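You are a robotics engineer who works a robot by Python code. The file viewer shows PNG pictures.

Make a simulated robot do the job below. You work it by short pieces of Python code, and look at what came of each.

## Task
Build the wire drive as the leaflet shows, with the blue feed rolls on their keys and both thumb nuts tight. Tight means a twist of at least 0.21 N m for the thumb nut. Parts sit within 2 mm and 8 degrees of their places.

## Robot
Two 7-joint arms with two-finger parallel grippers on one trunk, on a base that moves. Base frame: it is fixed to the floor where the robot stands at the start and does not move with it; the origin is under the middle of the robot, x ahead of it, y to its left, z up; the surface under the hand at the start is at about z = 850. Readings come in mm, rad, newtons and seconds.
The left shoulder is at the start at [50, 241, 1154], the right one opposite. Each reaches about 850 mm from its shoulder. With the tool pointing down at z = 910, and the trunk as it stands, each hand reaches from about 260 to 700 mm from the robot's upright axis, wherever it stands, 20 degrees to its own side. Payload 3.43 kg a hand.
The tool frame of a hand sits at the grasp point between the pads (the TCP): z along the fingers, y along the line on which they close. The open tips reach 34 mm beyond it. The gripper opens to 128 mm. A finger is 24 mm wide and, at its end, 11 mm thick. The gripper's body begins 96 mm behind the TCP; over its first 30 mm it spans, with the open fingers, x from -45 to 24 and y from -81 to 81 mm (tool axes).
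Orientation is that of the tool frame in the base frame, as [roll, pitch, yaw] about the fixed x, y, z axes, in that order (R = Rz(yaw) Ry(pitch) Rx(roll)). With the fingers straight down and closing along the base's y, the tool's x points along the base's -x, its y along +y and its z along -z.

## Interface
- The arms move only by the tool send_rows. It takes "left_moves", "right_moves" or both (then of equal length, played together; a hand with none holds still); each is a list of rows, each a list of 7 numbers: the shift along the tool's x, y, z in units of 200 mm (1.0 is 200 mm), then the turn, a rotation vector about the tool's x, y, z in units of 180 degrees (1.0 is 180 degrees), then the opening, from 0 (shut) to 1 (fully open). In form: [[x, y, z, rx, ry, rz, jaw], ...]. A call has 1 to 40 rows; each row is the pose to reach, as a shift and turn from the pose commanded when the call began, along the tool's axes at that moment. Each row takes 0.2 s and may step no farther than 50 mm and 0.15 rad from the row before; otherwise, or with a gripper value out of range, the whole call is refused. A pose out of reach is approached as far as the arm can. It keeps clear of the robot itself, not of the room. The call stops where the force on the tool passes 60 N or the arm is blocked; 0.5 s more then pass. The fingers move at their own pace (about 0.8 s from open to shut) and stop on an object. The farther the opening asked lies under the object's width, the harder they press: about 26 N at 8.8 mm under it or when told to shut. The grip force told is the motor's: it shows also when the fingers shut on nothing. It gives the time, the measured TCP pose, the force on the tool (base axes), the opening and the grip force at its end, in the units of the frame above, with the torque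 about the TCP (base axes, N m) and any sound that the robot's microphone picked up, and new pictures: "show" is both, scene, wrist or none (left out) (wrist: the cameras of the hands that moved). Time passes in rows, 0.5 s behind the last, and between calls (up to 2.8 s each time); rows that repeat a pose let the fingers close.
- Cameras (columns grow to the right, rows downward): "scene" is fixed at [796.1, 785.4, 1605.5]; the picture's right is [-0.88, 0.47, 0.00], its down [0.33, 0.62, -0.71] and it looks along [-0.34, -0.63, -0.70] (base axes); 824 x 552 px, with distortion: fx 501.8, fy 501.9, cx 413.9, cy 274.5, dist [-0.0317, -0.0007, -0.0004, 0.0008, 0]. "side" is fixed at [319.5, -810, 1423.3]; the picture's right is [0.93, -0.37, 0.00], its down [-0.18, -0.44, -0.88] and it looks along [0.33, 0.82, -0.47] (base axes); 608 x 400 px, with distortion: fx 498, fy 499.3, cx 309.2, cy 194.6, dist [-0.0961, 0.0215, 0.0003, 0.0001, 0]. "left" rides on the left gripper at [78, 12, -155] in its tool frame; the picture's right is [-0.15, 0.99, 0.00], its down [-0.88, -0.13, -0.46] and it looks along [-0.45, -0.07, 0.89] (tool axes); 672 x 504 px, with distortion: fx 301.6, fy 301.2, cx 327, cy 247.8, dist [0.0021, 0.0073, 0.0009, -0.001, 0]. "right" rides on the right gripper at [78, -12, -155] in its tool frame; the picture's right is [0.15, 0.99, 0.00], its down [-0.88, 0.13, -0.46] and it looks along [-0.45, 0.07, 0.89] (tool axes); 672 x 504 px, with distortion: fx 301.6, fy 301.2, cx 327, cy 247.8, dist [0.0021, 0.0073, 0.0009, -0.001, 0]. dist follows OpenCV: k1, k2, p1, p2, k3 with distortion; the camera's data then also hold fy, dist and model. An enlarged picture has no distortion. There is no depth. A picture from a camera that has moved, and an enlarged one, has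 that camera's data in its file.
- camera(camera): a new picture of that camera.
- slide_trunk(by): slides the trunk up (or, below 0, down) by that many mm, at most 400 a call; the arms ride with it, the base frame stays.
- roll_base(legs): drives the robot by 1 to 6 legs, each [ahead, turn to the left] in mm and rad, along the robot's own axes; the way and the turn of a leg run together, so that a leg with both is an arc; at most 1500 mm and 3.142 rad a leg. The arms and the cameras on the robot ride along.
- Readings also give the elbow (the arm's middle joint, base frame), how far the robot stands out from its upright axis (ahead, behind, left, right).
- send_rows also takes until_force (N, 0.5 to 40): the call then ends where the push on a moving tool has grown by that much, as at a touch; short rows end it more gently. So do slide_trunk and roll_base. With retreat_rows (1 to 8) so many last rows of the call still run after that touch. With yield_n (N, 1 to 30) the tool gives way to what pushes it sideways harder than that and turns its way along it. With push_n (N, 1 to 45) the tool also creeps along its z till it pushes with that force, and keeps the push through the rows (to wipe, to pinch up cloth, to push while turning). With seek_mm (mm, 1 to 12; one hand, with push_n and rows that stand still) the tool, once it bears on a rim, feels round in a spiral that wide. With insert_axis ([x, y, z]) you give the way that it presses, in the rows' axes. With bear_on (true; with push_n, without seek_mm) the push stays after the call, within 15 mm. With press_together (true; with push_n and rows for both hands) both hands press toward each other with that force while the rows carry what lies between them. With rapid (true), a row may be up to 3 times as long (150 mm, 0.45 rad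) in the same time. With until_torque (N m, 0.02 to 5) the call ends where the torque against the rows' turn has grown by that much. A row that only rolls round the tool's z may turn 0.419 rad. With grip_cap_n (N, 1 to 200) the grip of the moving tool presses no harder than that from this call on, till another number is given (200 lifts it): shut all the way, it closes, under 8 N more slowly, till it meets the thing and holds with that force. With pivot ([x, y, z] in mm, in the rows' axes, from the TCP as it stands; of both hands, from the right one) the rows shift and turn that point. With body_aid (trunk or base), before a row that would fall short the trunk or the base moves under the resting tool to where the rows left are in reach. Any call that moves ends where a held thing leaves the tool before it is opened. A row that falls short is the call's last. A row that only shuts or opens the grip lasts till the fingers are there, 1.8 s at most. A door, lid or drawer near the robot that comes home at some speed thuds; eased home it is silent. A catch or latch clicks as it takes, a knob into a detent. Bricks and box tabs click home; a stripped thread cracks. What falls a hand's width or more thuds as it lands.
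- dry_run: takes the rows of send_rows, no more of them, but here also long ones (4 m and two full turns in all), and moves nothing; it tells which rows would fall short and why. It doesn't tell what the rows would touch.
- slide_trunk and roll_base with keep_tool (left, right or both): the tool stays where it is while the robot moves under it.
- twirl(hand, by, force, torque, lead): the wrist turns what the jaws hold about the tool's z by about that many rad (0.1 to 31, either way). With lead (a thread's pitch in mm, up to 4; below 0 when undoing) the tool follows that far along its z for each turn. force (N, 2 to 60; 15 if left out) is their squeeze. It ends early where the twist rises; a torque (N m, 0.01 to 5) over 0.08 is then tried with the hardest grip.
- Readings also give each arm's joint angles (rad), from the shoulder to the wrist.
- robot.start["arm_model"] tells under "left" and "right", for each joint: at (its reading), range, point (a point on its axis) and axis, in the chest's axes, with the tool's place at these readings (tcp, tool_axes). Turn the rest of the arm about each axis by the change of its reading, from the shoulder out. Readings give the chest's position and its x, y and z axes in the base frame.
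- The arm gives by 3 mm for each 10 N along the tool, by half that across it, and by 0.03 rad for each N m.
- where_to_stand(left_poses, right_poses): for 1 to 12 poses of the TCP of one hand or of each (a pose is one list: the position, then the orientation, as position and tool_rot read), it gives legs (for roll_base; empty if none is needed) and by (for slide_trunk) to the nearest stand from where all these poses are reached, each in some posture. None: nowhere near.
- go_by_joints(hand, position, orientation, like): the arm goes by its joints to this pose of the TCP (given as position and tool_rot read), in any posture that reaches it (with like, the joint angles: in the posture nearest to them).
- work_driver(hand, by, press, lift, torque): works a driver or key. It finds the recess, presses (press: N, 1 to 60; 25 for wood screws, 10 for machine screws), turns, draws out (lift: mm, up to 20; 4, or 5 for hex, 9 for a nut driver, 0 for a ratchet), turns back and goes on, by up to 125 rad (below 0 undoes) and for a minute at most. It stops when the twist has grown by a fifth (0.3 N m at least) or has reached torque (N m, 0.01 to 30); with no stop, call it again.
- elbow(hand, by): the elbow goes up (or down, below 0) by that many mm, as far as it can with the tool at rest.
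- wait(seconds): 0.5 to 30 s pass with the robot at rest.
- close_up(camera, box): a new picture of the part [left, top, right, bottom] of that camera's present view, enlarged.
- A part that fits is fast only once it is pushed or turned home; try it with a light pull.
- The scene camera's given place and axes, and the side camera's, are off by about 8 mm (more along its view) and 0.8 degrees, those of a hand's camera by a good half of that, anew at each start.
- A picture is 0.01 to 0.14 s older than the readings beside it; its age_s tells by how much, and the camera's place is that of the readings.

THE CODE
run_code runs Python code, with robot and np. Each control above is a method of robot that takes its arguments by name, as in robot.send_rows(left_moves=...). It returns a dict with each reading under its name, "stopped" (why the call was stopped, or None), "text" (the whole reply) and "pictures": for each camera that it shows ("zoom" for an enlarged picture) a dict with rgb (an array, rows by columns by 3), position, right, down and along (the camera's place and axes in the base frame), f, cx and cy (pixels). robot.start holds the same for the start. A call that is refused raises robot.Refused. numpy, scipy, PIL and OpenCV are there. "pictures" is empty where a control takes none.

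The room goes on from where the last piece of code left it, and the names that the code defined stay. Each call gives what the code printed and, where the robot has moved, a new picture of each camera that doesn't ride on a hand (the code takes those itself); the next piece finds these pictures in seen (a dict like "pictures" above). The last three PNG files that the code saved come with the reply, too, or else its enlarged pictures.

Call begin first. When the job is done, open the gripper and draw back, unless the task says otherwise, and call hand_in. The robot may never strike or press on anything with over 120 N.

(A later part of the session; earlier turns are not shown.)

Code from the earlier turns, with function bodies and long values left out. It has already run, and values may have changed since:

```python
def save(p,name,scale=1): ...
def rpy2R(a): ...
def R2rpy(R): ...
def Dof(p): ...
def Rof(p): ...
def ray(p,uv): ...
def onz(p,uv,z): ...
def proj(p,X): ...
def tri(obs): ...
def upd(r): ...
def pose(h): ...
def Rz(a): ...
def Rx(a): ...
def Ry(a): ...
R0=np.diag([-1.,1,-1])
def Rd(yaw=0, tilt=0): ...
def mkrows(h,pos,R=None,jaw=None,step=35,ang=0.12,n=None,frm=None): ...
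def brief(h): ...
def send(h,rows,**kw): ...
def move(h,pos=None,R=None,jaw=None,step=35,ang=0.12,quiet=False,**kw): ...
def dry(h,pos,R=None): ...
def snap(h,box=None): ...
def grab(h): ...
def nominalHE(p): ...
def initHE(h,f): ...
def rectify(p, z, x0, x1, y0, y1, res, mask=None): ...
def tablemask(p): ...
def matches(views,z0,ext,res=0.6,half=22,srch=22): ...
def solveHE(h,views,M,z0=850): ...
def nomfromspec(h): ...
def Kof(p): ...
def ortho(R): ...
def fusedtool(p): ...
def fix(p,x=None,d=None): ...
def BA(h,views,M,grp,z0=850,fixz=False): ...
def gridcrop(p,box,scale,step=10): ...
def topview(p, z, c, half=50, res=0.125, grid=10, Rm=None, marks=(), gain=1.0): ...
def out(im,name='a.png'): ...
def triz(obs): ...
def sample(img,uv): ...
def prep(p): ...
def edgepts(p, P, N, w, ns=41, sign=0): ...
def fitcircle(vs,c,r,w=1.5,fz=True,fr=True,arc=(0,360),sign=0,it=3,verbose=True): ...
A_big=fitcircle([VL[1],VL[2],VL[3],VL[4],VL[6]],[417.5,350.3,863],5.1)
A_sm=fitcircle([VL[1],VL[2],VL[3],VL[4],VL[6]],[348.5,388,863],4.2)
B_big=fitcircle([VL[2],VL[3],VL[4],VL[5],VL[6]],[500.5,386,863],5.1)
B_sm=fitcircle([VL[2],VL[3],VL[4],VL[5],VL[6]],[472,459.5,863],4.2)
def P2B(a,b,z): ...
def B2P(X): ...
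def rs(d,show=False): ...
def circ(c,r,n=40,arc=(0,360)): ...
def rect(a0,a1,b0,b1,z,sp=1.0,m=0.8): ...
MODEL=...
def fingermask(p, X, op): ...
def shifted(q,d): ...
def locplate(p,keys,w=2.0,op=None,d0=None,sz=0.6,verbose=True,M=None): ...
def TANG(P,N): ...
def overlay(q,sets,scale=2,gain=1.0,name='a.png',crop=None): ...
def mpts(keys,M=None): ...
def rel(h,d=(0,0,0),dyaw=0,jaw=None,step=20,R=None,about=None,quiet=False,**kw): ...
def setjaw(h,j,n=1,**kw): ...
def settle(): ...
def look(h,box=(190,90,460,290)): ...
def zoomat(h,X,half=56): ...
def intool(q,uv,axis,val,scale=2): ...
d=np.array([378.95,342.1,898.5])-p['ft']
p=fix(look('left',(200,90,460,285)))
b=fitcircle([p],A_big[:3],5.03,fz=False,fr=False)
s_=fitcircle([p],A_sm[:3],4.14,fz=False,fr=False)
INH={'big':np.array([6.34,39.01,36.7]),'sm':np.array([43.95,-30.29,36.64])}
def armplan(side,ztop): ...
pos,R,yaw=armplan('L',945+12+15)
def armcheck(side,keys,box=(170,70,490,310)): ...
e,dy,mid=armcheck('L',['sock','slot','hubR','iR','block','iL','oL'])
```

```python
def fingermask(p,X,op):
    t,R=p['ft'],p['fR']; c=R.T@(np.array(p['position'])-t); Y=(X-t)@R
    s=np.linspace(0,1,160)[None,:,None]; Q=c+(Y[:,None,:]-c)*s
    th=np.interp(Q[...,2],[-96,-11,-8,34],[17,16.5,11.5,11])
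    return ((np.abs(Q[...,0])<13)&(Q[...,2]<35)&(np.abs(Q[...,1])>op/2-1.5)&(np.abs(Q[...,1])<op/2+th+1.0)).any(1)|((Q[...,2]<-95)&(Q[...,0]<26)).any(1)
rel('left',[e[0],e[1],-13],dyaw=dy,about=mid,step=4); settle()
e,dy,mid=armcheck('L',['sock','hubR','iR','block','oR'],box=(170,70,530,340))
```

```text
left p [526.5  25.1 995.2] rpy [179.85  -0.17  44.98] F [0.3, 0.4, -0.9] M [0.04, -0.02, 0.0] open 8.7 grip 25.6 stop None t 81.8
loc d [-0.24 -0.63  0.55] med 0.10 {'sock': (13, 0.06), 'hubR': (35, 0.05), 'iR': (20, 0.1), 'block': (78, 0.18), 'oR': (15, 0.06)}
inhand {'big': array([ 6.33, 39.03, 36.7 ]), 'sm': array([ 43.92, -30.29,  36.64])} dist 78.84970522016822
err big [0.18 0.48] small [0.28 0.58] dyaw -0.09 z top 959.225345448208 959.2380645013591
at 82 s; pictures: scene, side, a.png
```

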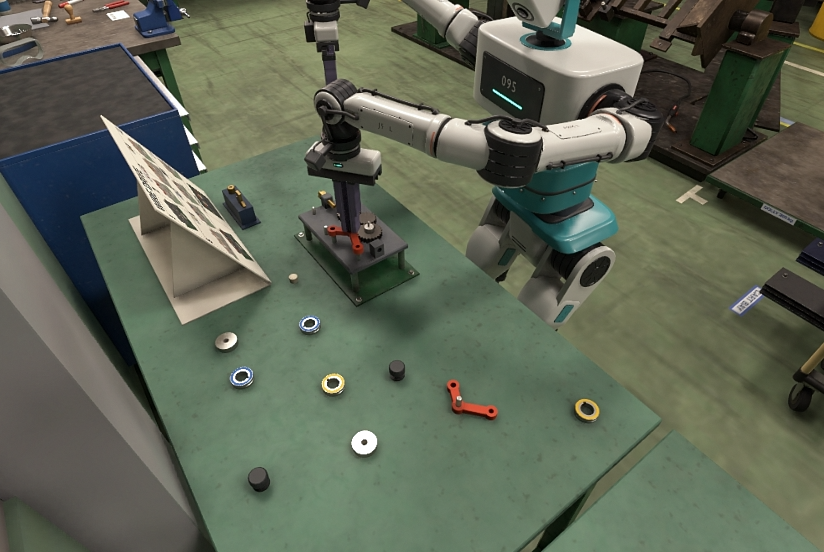

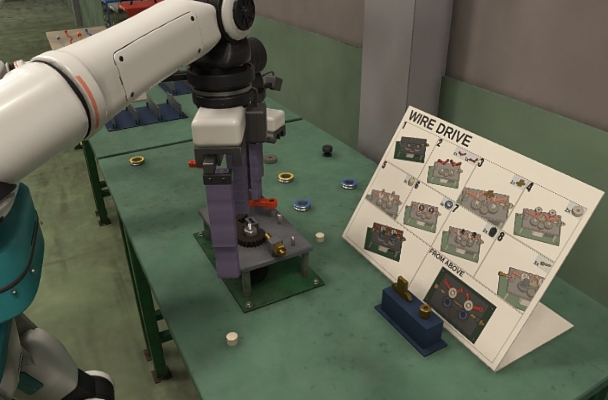

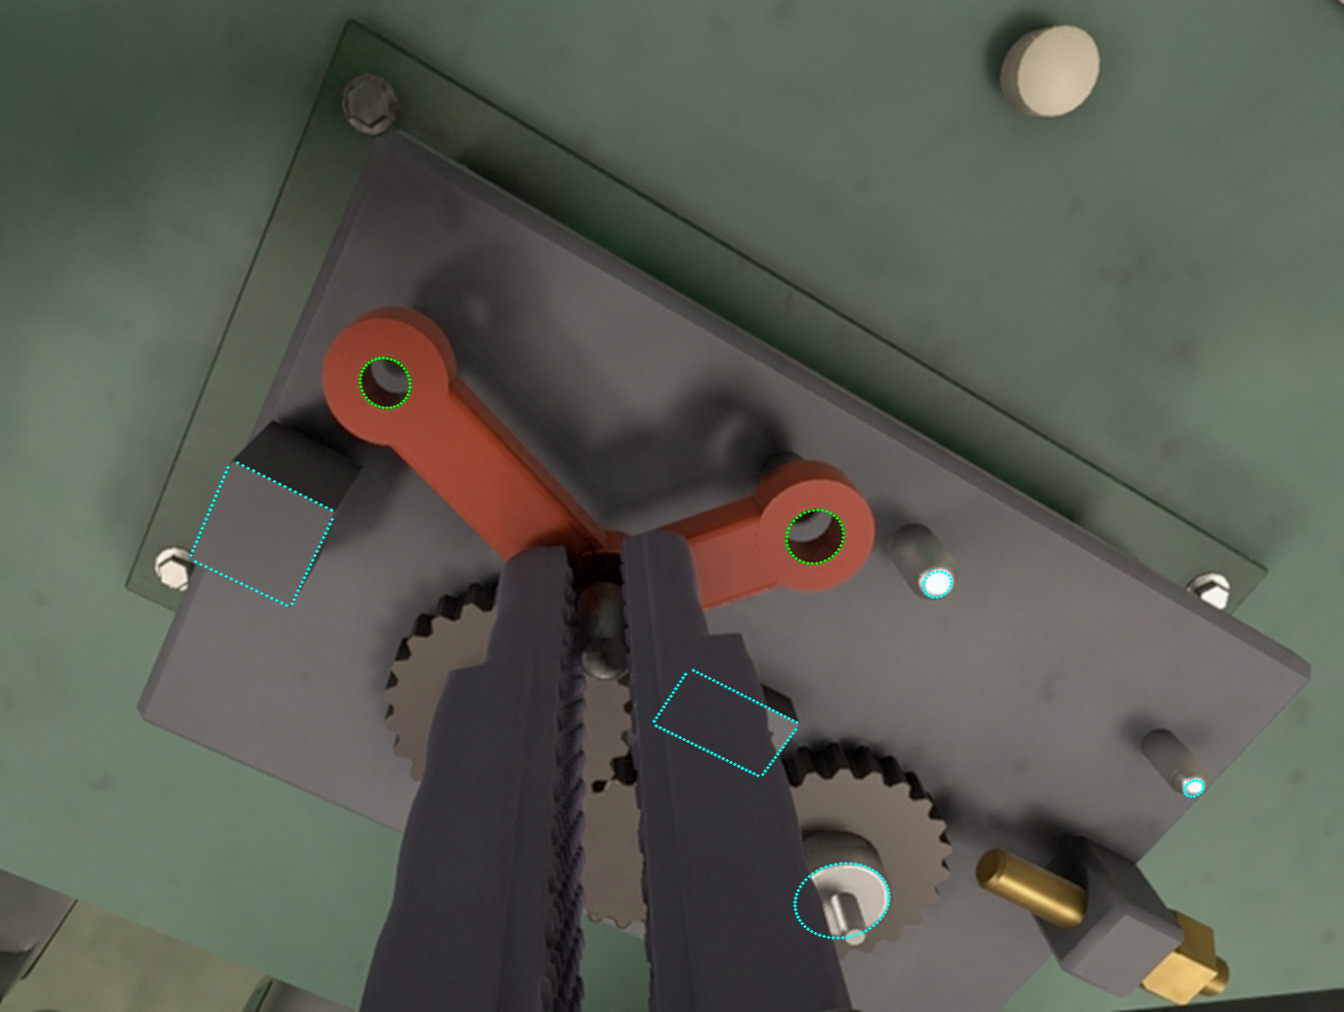

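```python
rel('left',[e[0]*0.8,e[1]*0.8,-1.5],step=1,quiet=True)
r=rel('left',[0,0,-22],step=1.0,until_force=4.0); print(r['text'][-300:]); settle(); brief('left')
e,dy,mid=armcheck('L',['sock','hubR','iR','block','oR','iL','oL'],box=(170,70,530,340))
```

```text
left p [527.5  26.4 974.7] rpy [-179.97    0.06   44.63] F [0.1, 0.7, 1.4] M [-0.05, -0.04, 0.02] open 8.7 grip 25.4 stop None t 87.7
 joints allow a turn about the tool's z of: [1.571, -4.363]
trunk travel left (down, up): [-329.0, 72.0]
robot x, y, heading: [-1.4, 0.5, 0.003]
stands out: [614.0, 280.0, 336.0, 554.0]
chest position: [-0.4, -0.9, 1160.4]
chest axes: [[1.0, -0.0001, 0.0001], [0.0001, 1.0, 0.0], [-0.0001, 0.0, 1.0]]
left p [527.5  26.4 974.7] rpy [-179.97    0.06   44.63] F [0.7, 0.3, 2.7] M [0.03, -0.03, 0.02] open 8.7 grip 25.6 stop None t 88.2
loc d [-0.64 -0.96 -0.07] med 0.11 {'sock': (14, 0.07), 'hubR': (28, 0.03), 'iR': (20, 0.1), 'block': (77, 0.18), 'oR': (15, 0.18), 'iL': (20, 0.12), 'oL': (16, 0.07)}
inhand {'big': array([ 6.81, 39.1 , 36.7 ]), 'sm': array([ 44.07, -30.35,  36.64])} dist 78.81309260257858
err big [-0.25 -0.21] small [-0.26 -0.11] dyaw -0.01 z top 936.9624677788536 936.9790355562125
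at 88 s; pictures: scene, side, a.png
```

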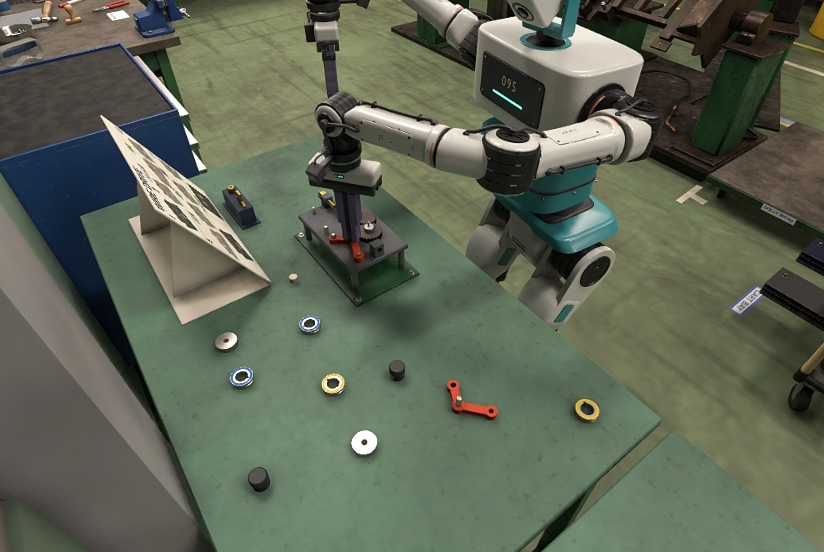

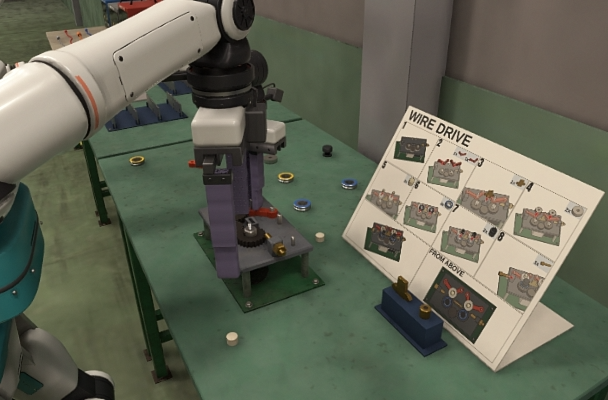

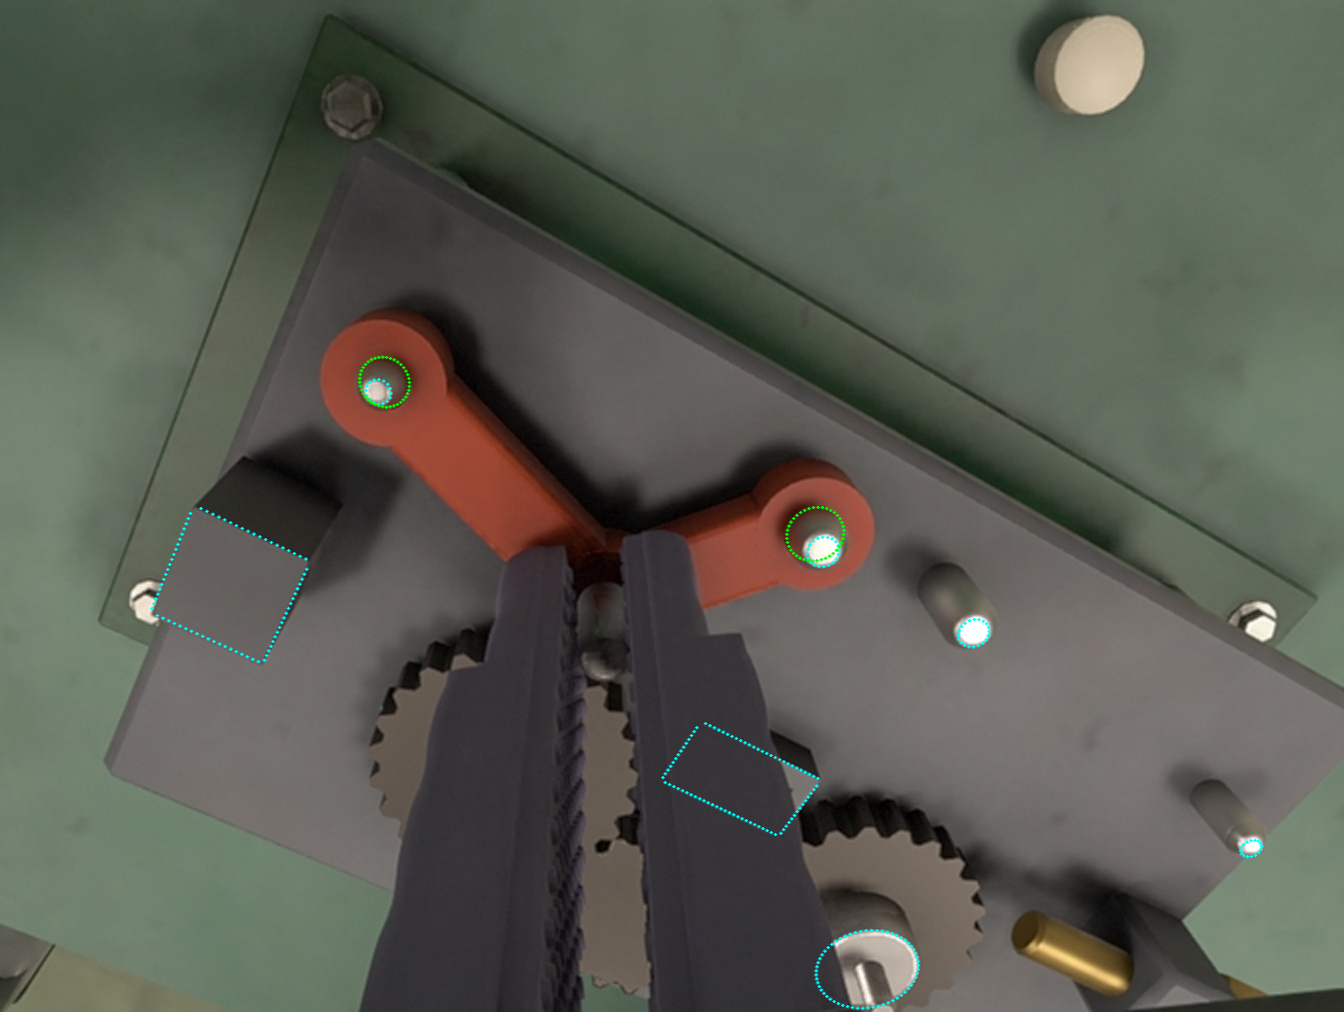

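```python
def tail(r):
    t=r['text']; 
    ex=[l for l in t.split('\n') if not any(l.startswith(k) for k in ('time','left_','right_','trunk','robot x','stands','chest','left joints','right joints'))]
    if ex: print('>>',' | '.join(ex))
r=rel('left',[0,0,-4],step=0.5,until_force=8.0); tail(r)
setjaw('left',0.16,n=2)
rel('left',[0,0,40],step=8,quiet=True); settle()
q=locplate(look('left',(170,70,530,340)),['sock','hubR','iR','block','oR','iL','oL'])
overlay(q,[(mpts(MODEL),(0,255,255)),(circ(P2B(18,42,958.7),3.7)[0],(0,255,0))],gain=1.3)
move('left',[520,150,1060],Rd(-100),jaw=0.28,quiet=True)
dry('left',[510,420,960],Rd(0))
move('left',[510,420,980],Rd(0),quiet=True)
move('left',[514.06,423.6,950],Rd(60),quiet=True)
move('left',[514.06,423.6,925],Rd(60),step=8); settle()
p=fix(look('left',(200,90,460,285)))
b=fitcircle([p],B_big[:3],5.03,fz=False,fr=False); s_=fitcircle([p],B_sm[:3],4.14,fz=False,fr=False)
print(p['ft'])
overlay(p,[(circ(b[:3],5.03)[0],(0,255,255)),(circ(s_[:3],4.14)[0],(0,255,255)),(circ((514.06,423.6,882.7),3.7)[0],(0,255,255))],gain=1.3,name='b.png',scale=1.5)
```

```text
left p [527.4  26.4 974.6] rpy [179.91  -0.06  44.63] F [-0.1, 0.9, 10.0] M [0.09, 0.07, 0.02] open 8.7 grip 26.1 stop None t 90.0
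left p [527.5  26.5 974.7] rpy [-179.97    0.06   44.63] F [0.6, 0.4, -0.6] M [0.02, 0.02, 0.0] open 20.8 grip 0.1 stop None t 91.4
loc d [-0.14 -1.45  0.49] med 0.11 {'sock': (2, 0.09), 'hubR': (4, 0.07), 'iR': (20, 0.07), 'block': (78, 0.14), 'oR': (14, 0.06), 'iL': (20, 0.13), 'oL': (16, 0.08)}
every row is in reach
left p [514.1 423.5 924.8] rpy [-179.74    0.06 -120.26] F [1.1, -1.1, 0.5] M [-0.01, 0.05, 0.02] open 35.6 grip 0.0 stop None t 102.0
circle [501.18 385.36 862.01   5.03] medres 0.10 72
circle [472.68 458.83 861.97   4.14] medres 0.07 72
[514.25 423.5  924.72]
at 102 s; pictures: scene, side, a.png, b.png
```

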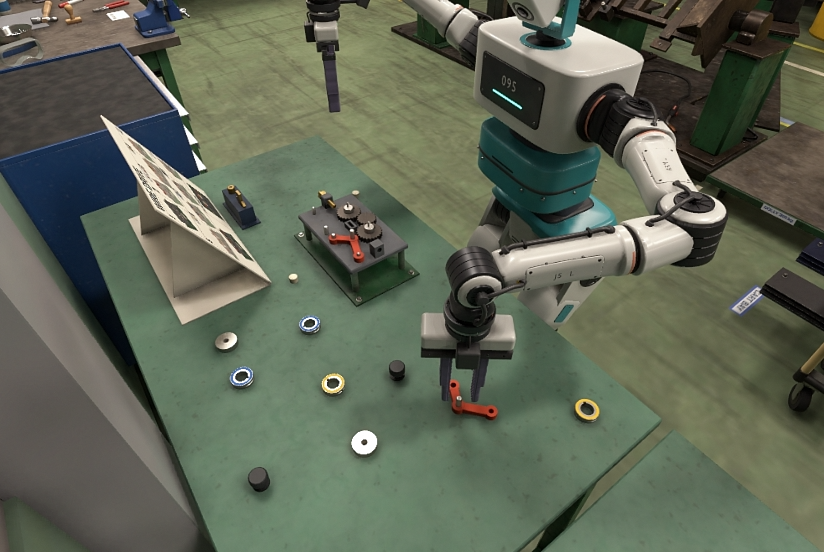

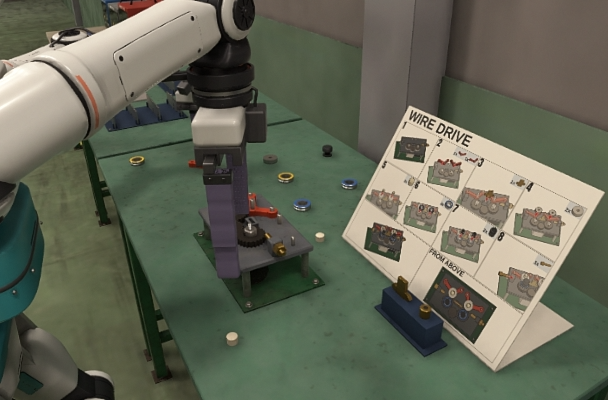

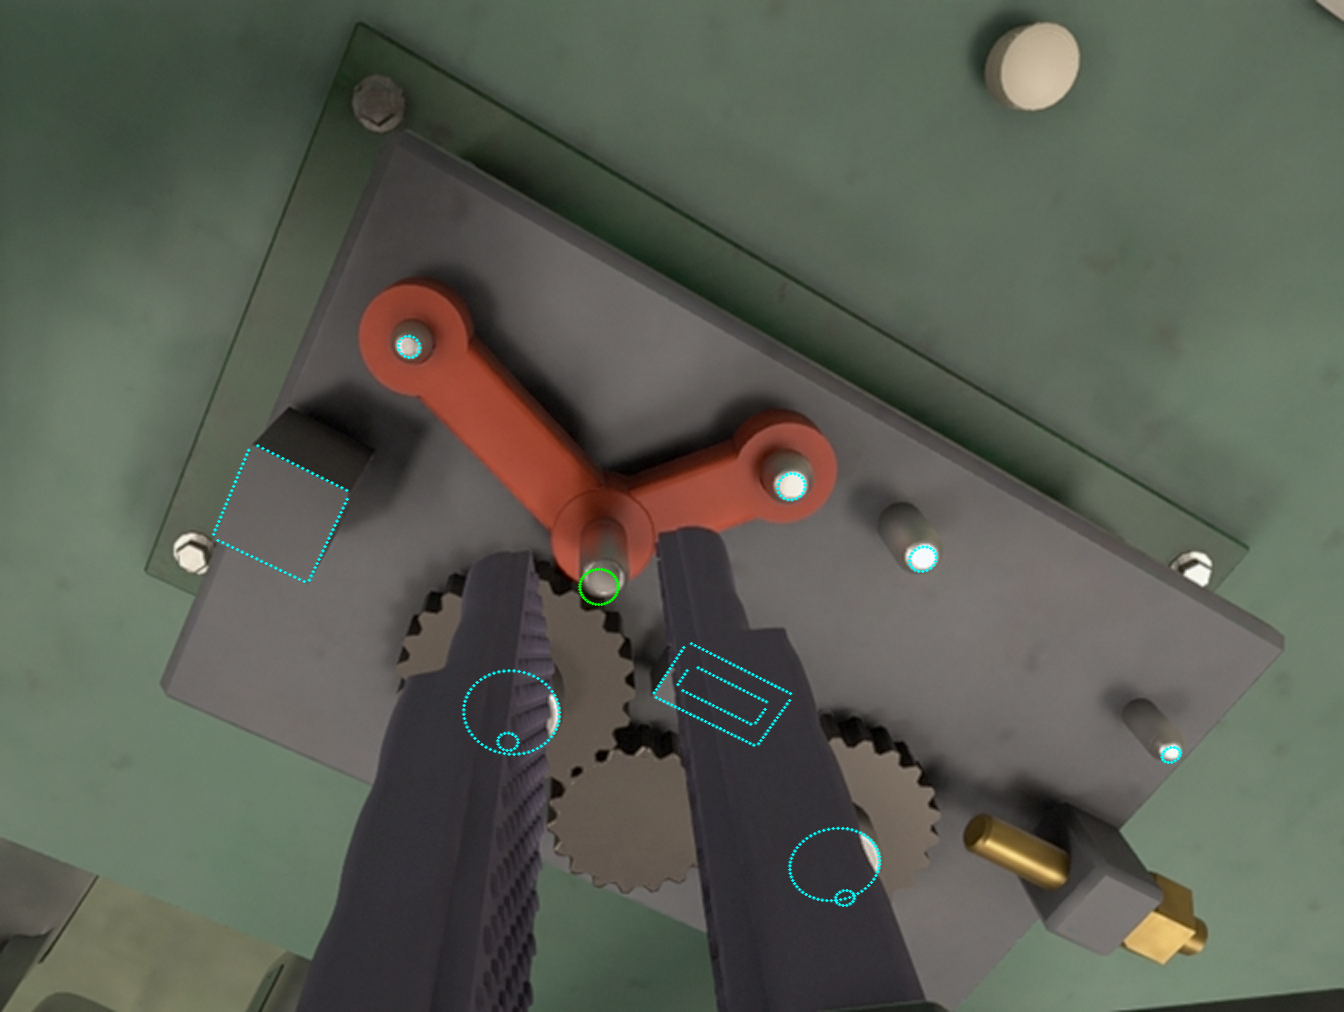

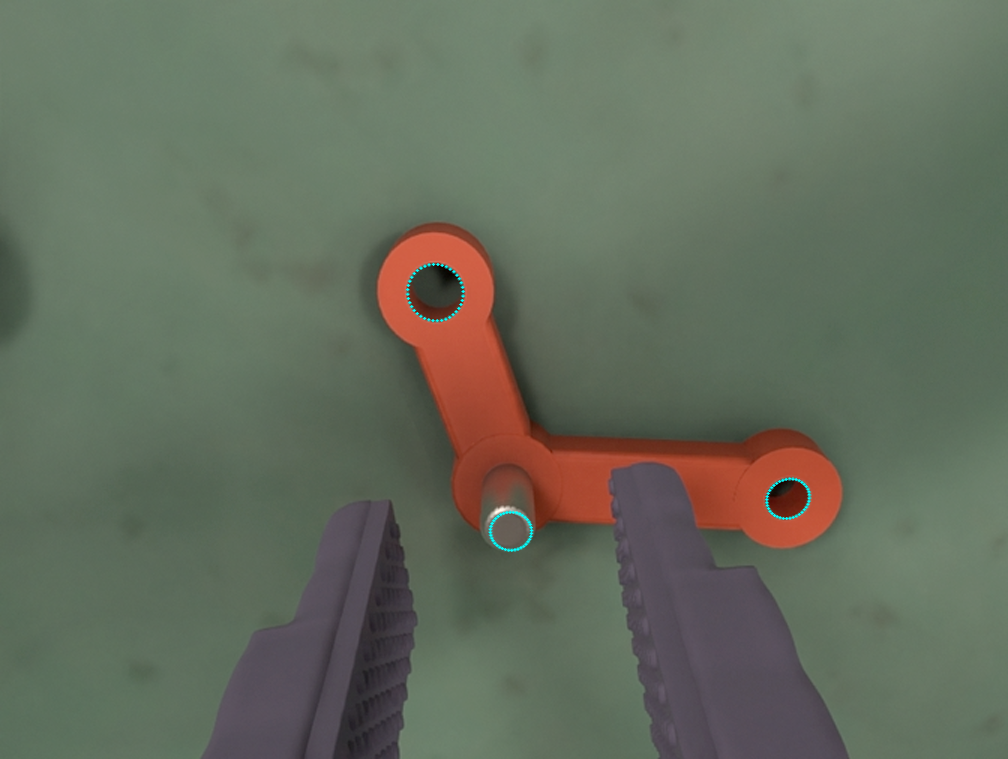

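```python
rel('left',np.array([514.56,422.65,898.5])-p['ft'],step=8)
setjaw('left',0.0,n=2); settle()
p=fix(look('left',(200,90,460,285)))
b=fitcircle([p],B_big[:3],5.03,fz=False,fr=False,w=2.5); s_=fitcircle([p],B_sm[:3],4.14,fz=False,fr=False,w=2.5)
INH={'big':p['fR'].T@(b[:3]-p['ft']),'sm':p['fR'].T@(s_[:3]-p['ft'])}; print(INH)
rel('left',[0,0,20],step=5,quiet=True)
move('left',[500,350,1040],Rd(0),step=25,quiet=True)
move('left',[500,200,1050],Rd(-90),step=25,quiet=True)
pos,R,yaw=armplan('R',945+12+15); print(pos,yaw)
dry('left',pos+[0,0,35],R)
move('left',pos+[0,0,35],R,step=25,quiet=True)
move('left',pos,R,step=8); settle()
e,dy,mid=armcheck('R',['hubL','iL','oL','block','studL'],box=(130,70,490,340))
```

```text
left p [513.5 423.5 897.9] rpy [-179.79    0.06 -120.26] F [-0.4, -0.1, 0.0] M [0.03, -0.03, 0.01] open 35.6 grip 0.1 stop None t 103.6
left p [513.  423.  897.8] rpy [-179.79    0.06 -120.26] F [0.4, -0.2, -1.1] M [0.02, 0.02, -0.03] open 8.7 grip 25.6 stop None t 104.5
circle [500.59 386.28 862.01   5.03] medres 0.14 72
circle [471.98 459.73 861.97   4.14] medres 0.12 72
{'big': array([38.78, -7.41, 36.05]), 'sm': array([-10.23,  54.32,  35.93])}
[ 536.6   -58.82 1007.99] -142.64248134229092
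every row is in reach
left p [ 537.6  -58.8 1007.7] rpy [-179.97   -0.17   37.13] F [-0.6, -0.3, -0.7] M [0.04, -0.02, 0.0] open 8.7 grip 26.4 stop None t 115.7
loc d [-0.54 -0.    0.15] med 0.09 {'hubL': (55, 0.14), 'iL': (19, 0.18), 'oL': (16, 0.08), 'block': (30, 0.04), 'studL': (16, 0.06)}
inhand {'big': array([38.6 , -7.46, 36.05]), 'sm': array([-10.24,  54.22,  35.93])} dist 78.68257368434071
err big [0.22 0.77] small [0.4  0.53] dyaw 0.13 z top 971.7413187502934 971.6458053526915
at 116 s; pictures: scene, side, a.png
```

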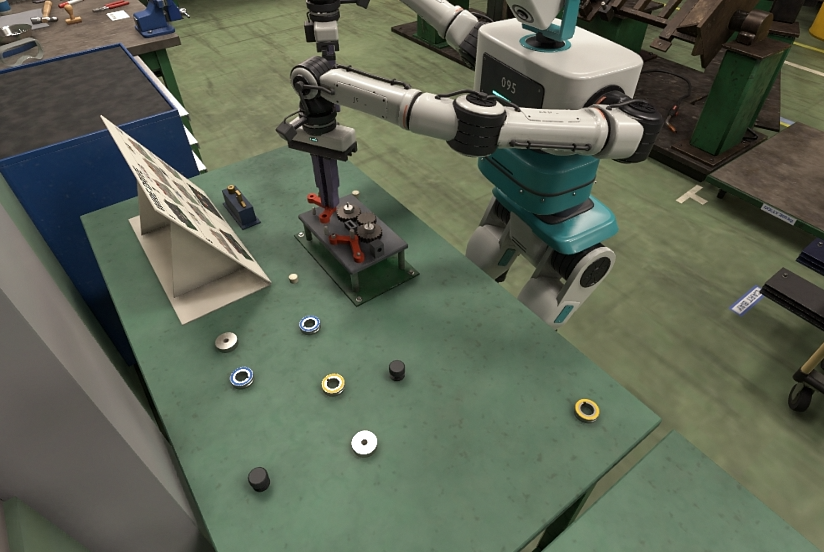

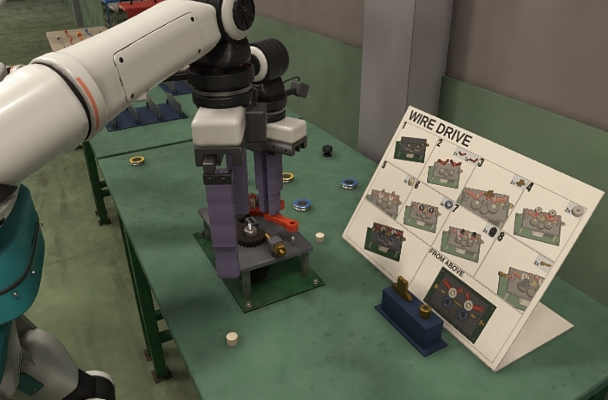

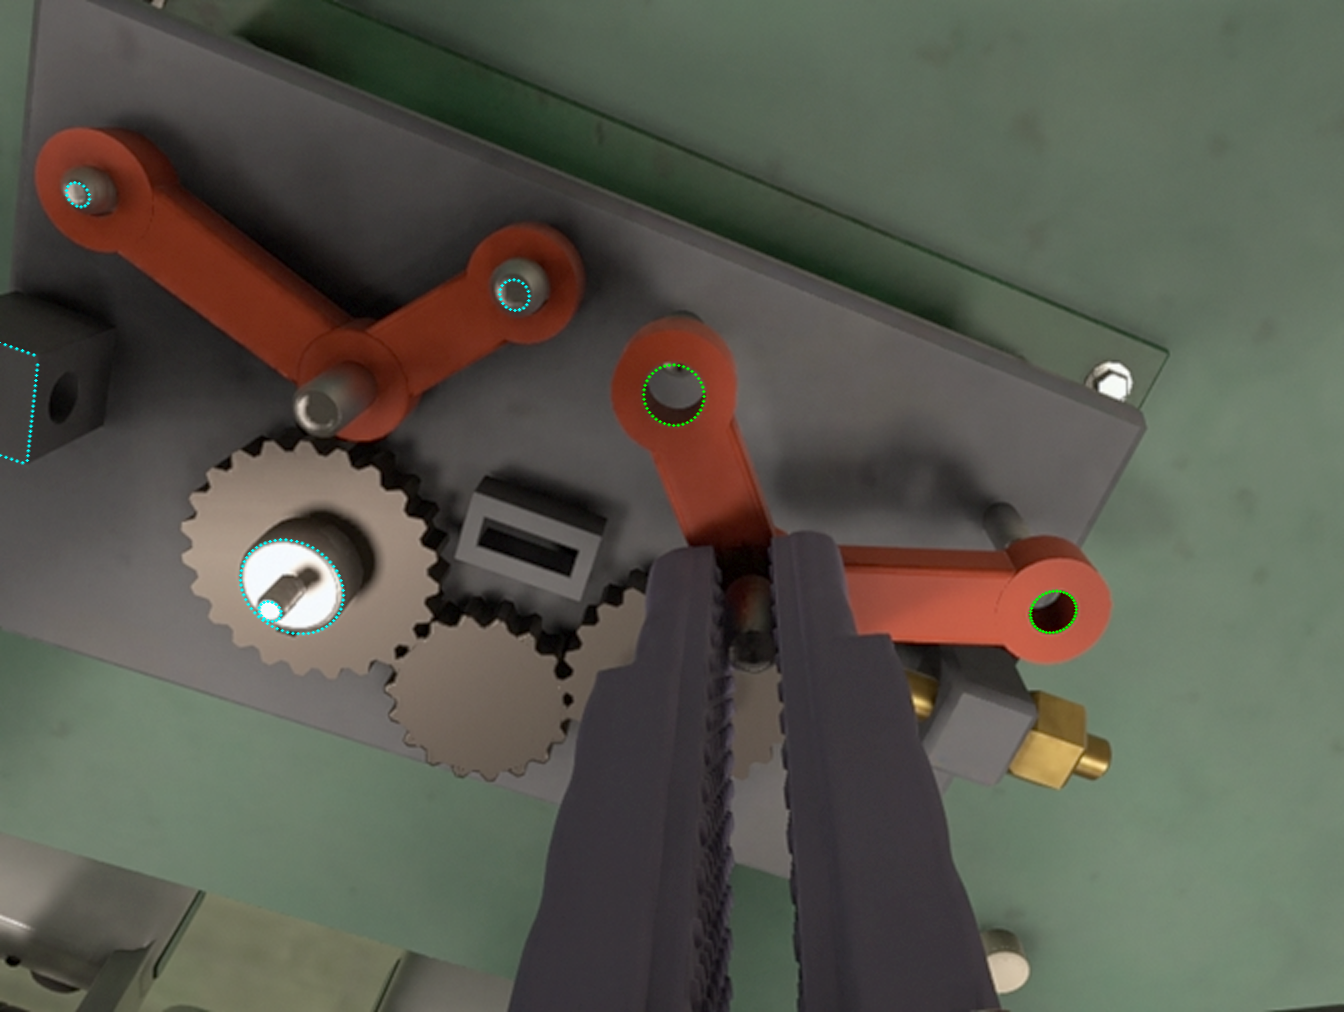

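```python
rel('left',[e[0],e[1],-12],dyaw=dy,about=mid,step=4); settle()
e,dy,mid=armcheck('R',['sock','slot','hubL','iL','oL','block','studL'],box=(130,70,490,340))
if np.linalg.norm(e)<1.3:
    rel('left',[e[0]*0.8,e[1]*0.8,-1.5],step=1,quiet=True)
    r=rel('left',[0,0,-24],step=1.0,until_force=5.0); tail(r); settle(); brief('left')
    e,dy,mid=armcheck('R',['sock','slot','hubL','iL','oL','studL','iR','oR'],box=(130,70,490,340))
```

```text
left p [538.3 -58.7 995.7] rpy [179.91  -0.34  37.13] F [0.3, -0.2, -0.3] M [-0.03, 0.02, 0.02] open 8.7 grip 25.5 stop None t 117.2
loc d [-1.13 -1.24  0.32] med 0.07 {'sock': (82, 0.04), 'slot': (48, 0.04), 'hubL': (58, 0.19), 'iL': (19, 0.13), 'oL': (16, 0.13), 'studL': (16, 0.05)}
inhand {'big': array([38.68, -7.41, 36.05]), 'sm': array([-10.24,  54.2 ,  35.93])} dist 78.67355598648042
err big [-0.01  1.1 ] small [0.27 0.85] dyaw 0.21 z top 960.0643149126687 959.9726576241103
TEXT: time: 124.0 | stopped: stopped in row 25 (left hand): the force on the tool changed by as much as was asked; the commanded pose now lies on the row's line, as far along as the tool got
left p [537.8 -57.7 973.2] rpy [-179.97   -0.17   37.53] F [1.4, -0.1, 0.4] M [0.01, 0.0, 0.0] open 8.7 grip 25.8 stop stopped in row 25 (left hand): the force on the tool changed by as much as was asked; the commanded pose now lies on the row's line, as far along as the tool got t 124.0
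>> stopped in row 25 (left hand): the force on the tool changed by as much as was asked; the commanded pose now lies on the row's line, as far along as the tool got
left p [537.8 -57.7 973.2] rpy [-179.97   -0.17   37.53] F [0.1, 0.5, 1.1] M [-0.01, 0.01, 0.03] open 8.7 grip 26.4 stop None t 124.5
loc d [-0.83 -1.47 -0.08] med 0.09 {'sock': (82, 0.08), 'slot': (48, 0.05), 'hubL': (56, 0.19), 'iL': (19, 0.12), 'studL': (16, 0.04), 'iR': (20, 0.14), 'oR': (16, 0.22)}
inhand {'big': array([38.81, -7.35, 36.05]), 'sm': array([-10.02,  54.  ,  35.93])} dist 78.40450842538637
err big [-0.53 -0.13] small [-0.59 -0.65] dyaw -0.04 z top 936.9235230136317 936.8824520736539
at 124 s; pictures: scene, side, a.png
```

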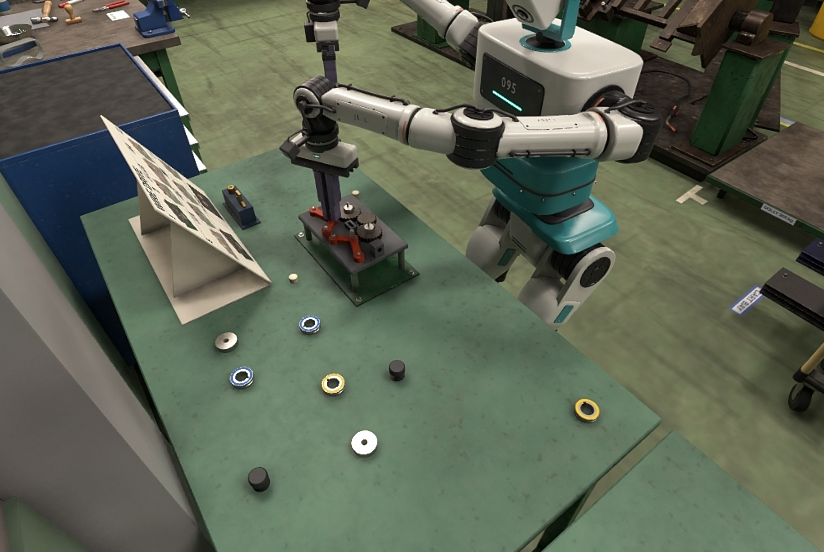

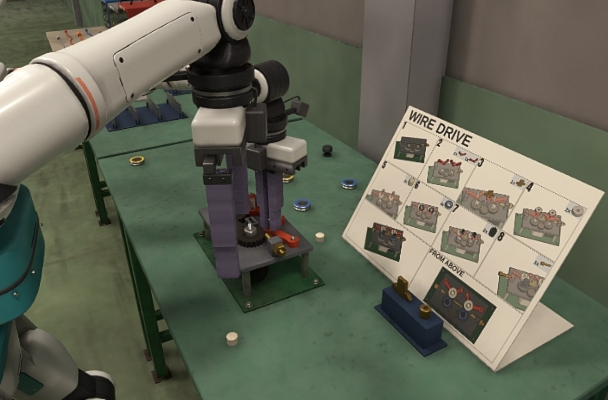

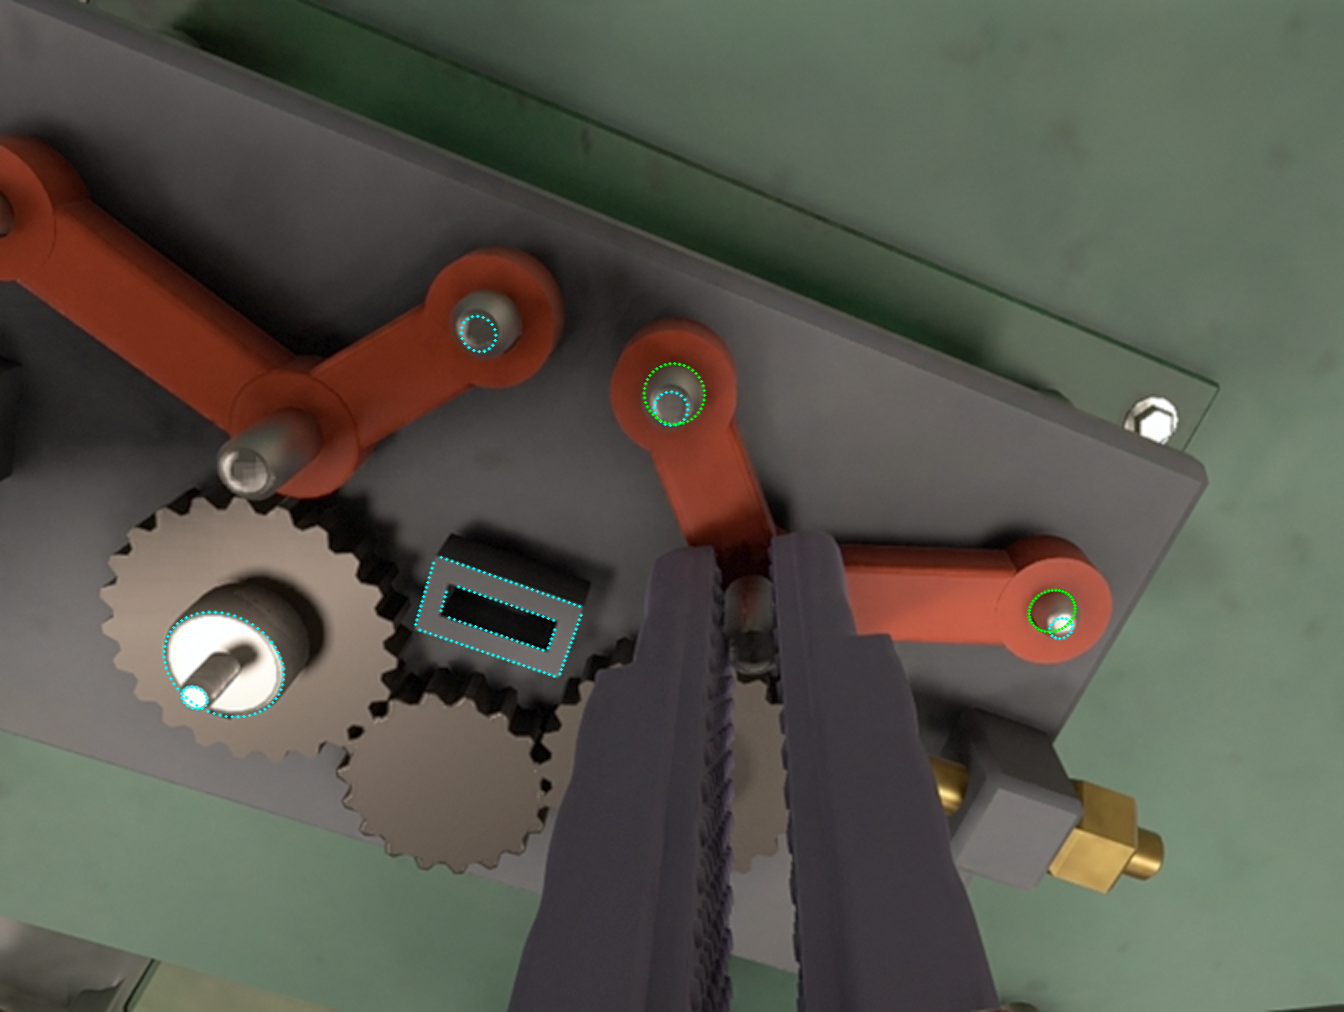

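```python
r=rel('left',[0,0,-3],step=0.5,until_force=8.0); tail(r)
setjaw('left',0.16,n=2)
rel('left',[0,0,60],step=10,quiet=True)
move('left',[420,150,1100],Rd(-160,-0),jaw=1.0); settle()
p=fix(snap('left')); save(p,'a.png',1.5); GAP=p
for pp in ([700,-260,930],[850,390,890],[832,100,890],[826,195,890]):
    h='right' if pp[1]<0 else 'left'
    r=robot.where_to_stand(**{h+'_poses':[pp+[np.pi,0,np.pi]]}); print(pp,r['text'])
```

```text
left p [537.8 -57.6 973.1] rpy [179.91  -0.17  37.53] F [1.2, -0.2, 6.2] M [-0.01, 0.04, 0.04] open 8.7 grip 25.7 stop None t 126.0
left p [537.8 -57.6 973.1] rpy [-179.97   -0.17   37.53] F [0.2, 0.8, 0.2] M [0.01, 0.01, 0.0] open 20.8 grip 0.0 stop None t 127.5
left p [ 419.8  149.3 1098.7] rpy [180.02  -0.11  19.77] F [0.3, 0.2, 0.0] M [0.0, 0.04, -0.04] open 127.7 grip 0.0 stop None t 131.3
[700, -260, 930] legs: [[150.0, 0.0], [0.0, 0.262]]
by: 0.0
[850, 390, 890] legs: [[0.0, 1.25], [237.2, 0.0], [0.0, -2.297]]
by: -100.0
[832, 100, 890] legs: [[75.0, 0.0], [0.0, -1.047]]
by: 0.0
[826, 195, 890] legs: [[0.0, 0.785], [106.1, 0.0], [0.0, -1.833]]
by: 0.0
at 132 s; pictures: scene, side, a.png
```

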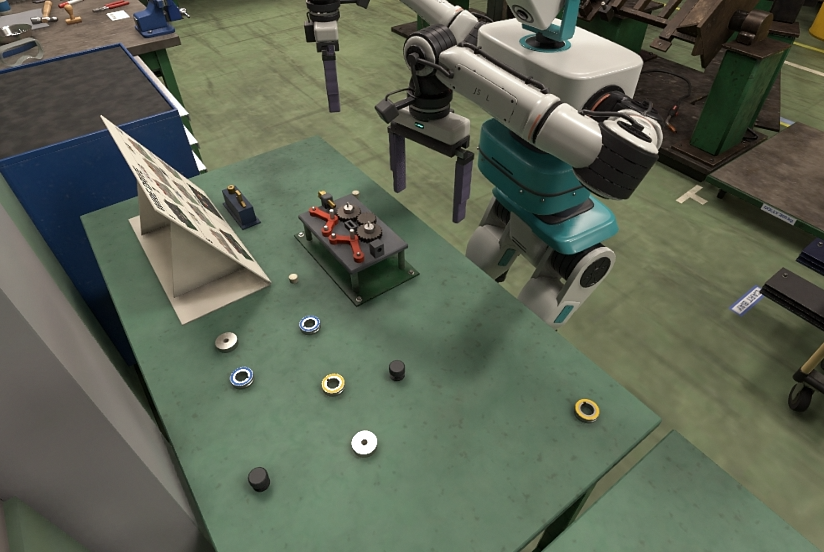

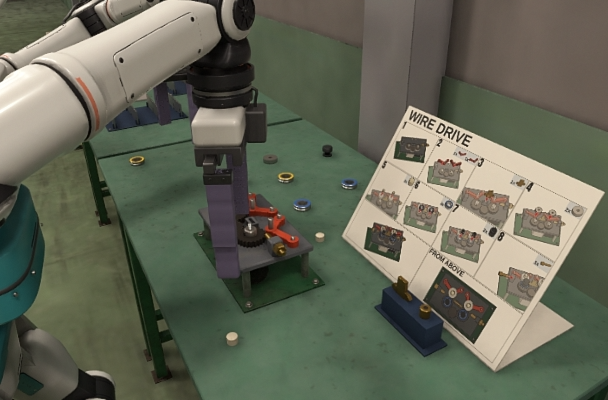

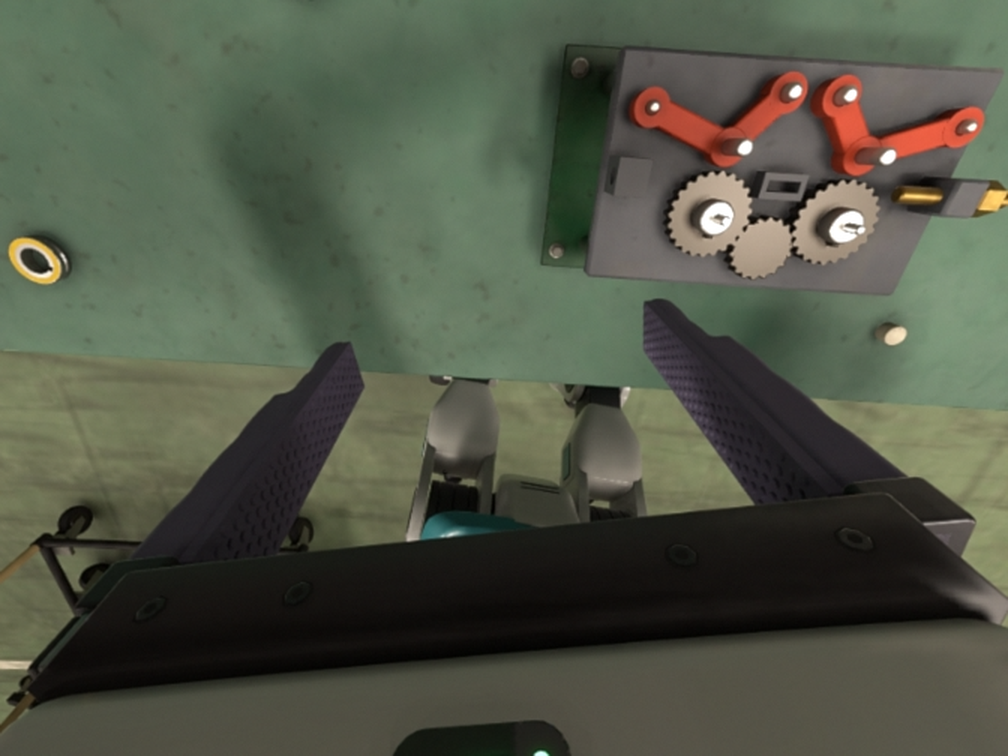

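```python
print(onz(GAP,[(100/1.5,357/1.5),(540/1.5,381/1.5),(950/1.5,406/1.5)],850))
r=robot.close_up(camera='side',box=[0,130,300,400]); save(r['pictures']['zoom'],'a.png',1.7); ZS=r['pictures']['zoom']
move('left',[330,250,1100],Rd(-90)); settle()
p=fix(snap('left')); save(p,'b.png',1.5); GAP2=p
r=robot.close_up(camera='scene',box=[420,100,680,360]); save(r['pictures']['zoom'],'c.png',1.2); ZC=r['pictures']['zoom']
```

```text
[[ 237.64  506.54  850.  ]
 [ 299.16   78.71  850.  ]
 [ 356.55 -334.92  850.  ]]
left p [ 330.2  252.  1100.8] rpy [179.91   0.11  89.9 ] F [-0.3, 0.4, -0.7] M [0.01, -0.04, -0.01] open 127.7 grip 0.0 stop None t 134.4
at 135 s; pictures: scene, side, a.png, b.png, c.png
```

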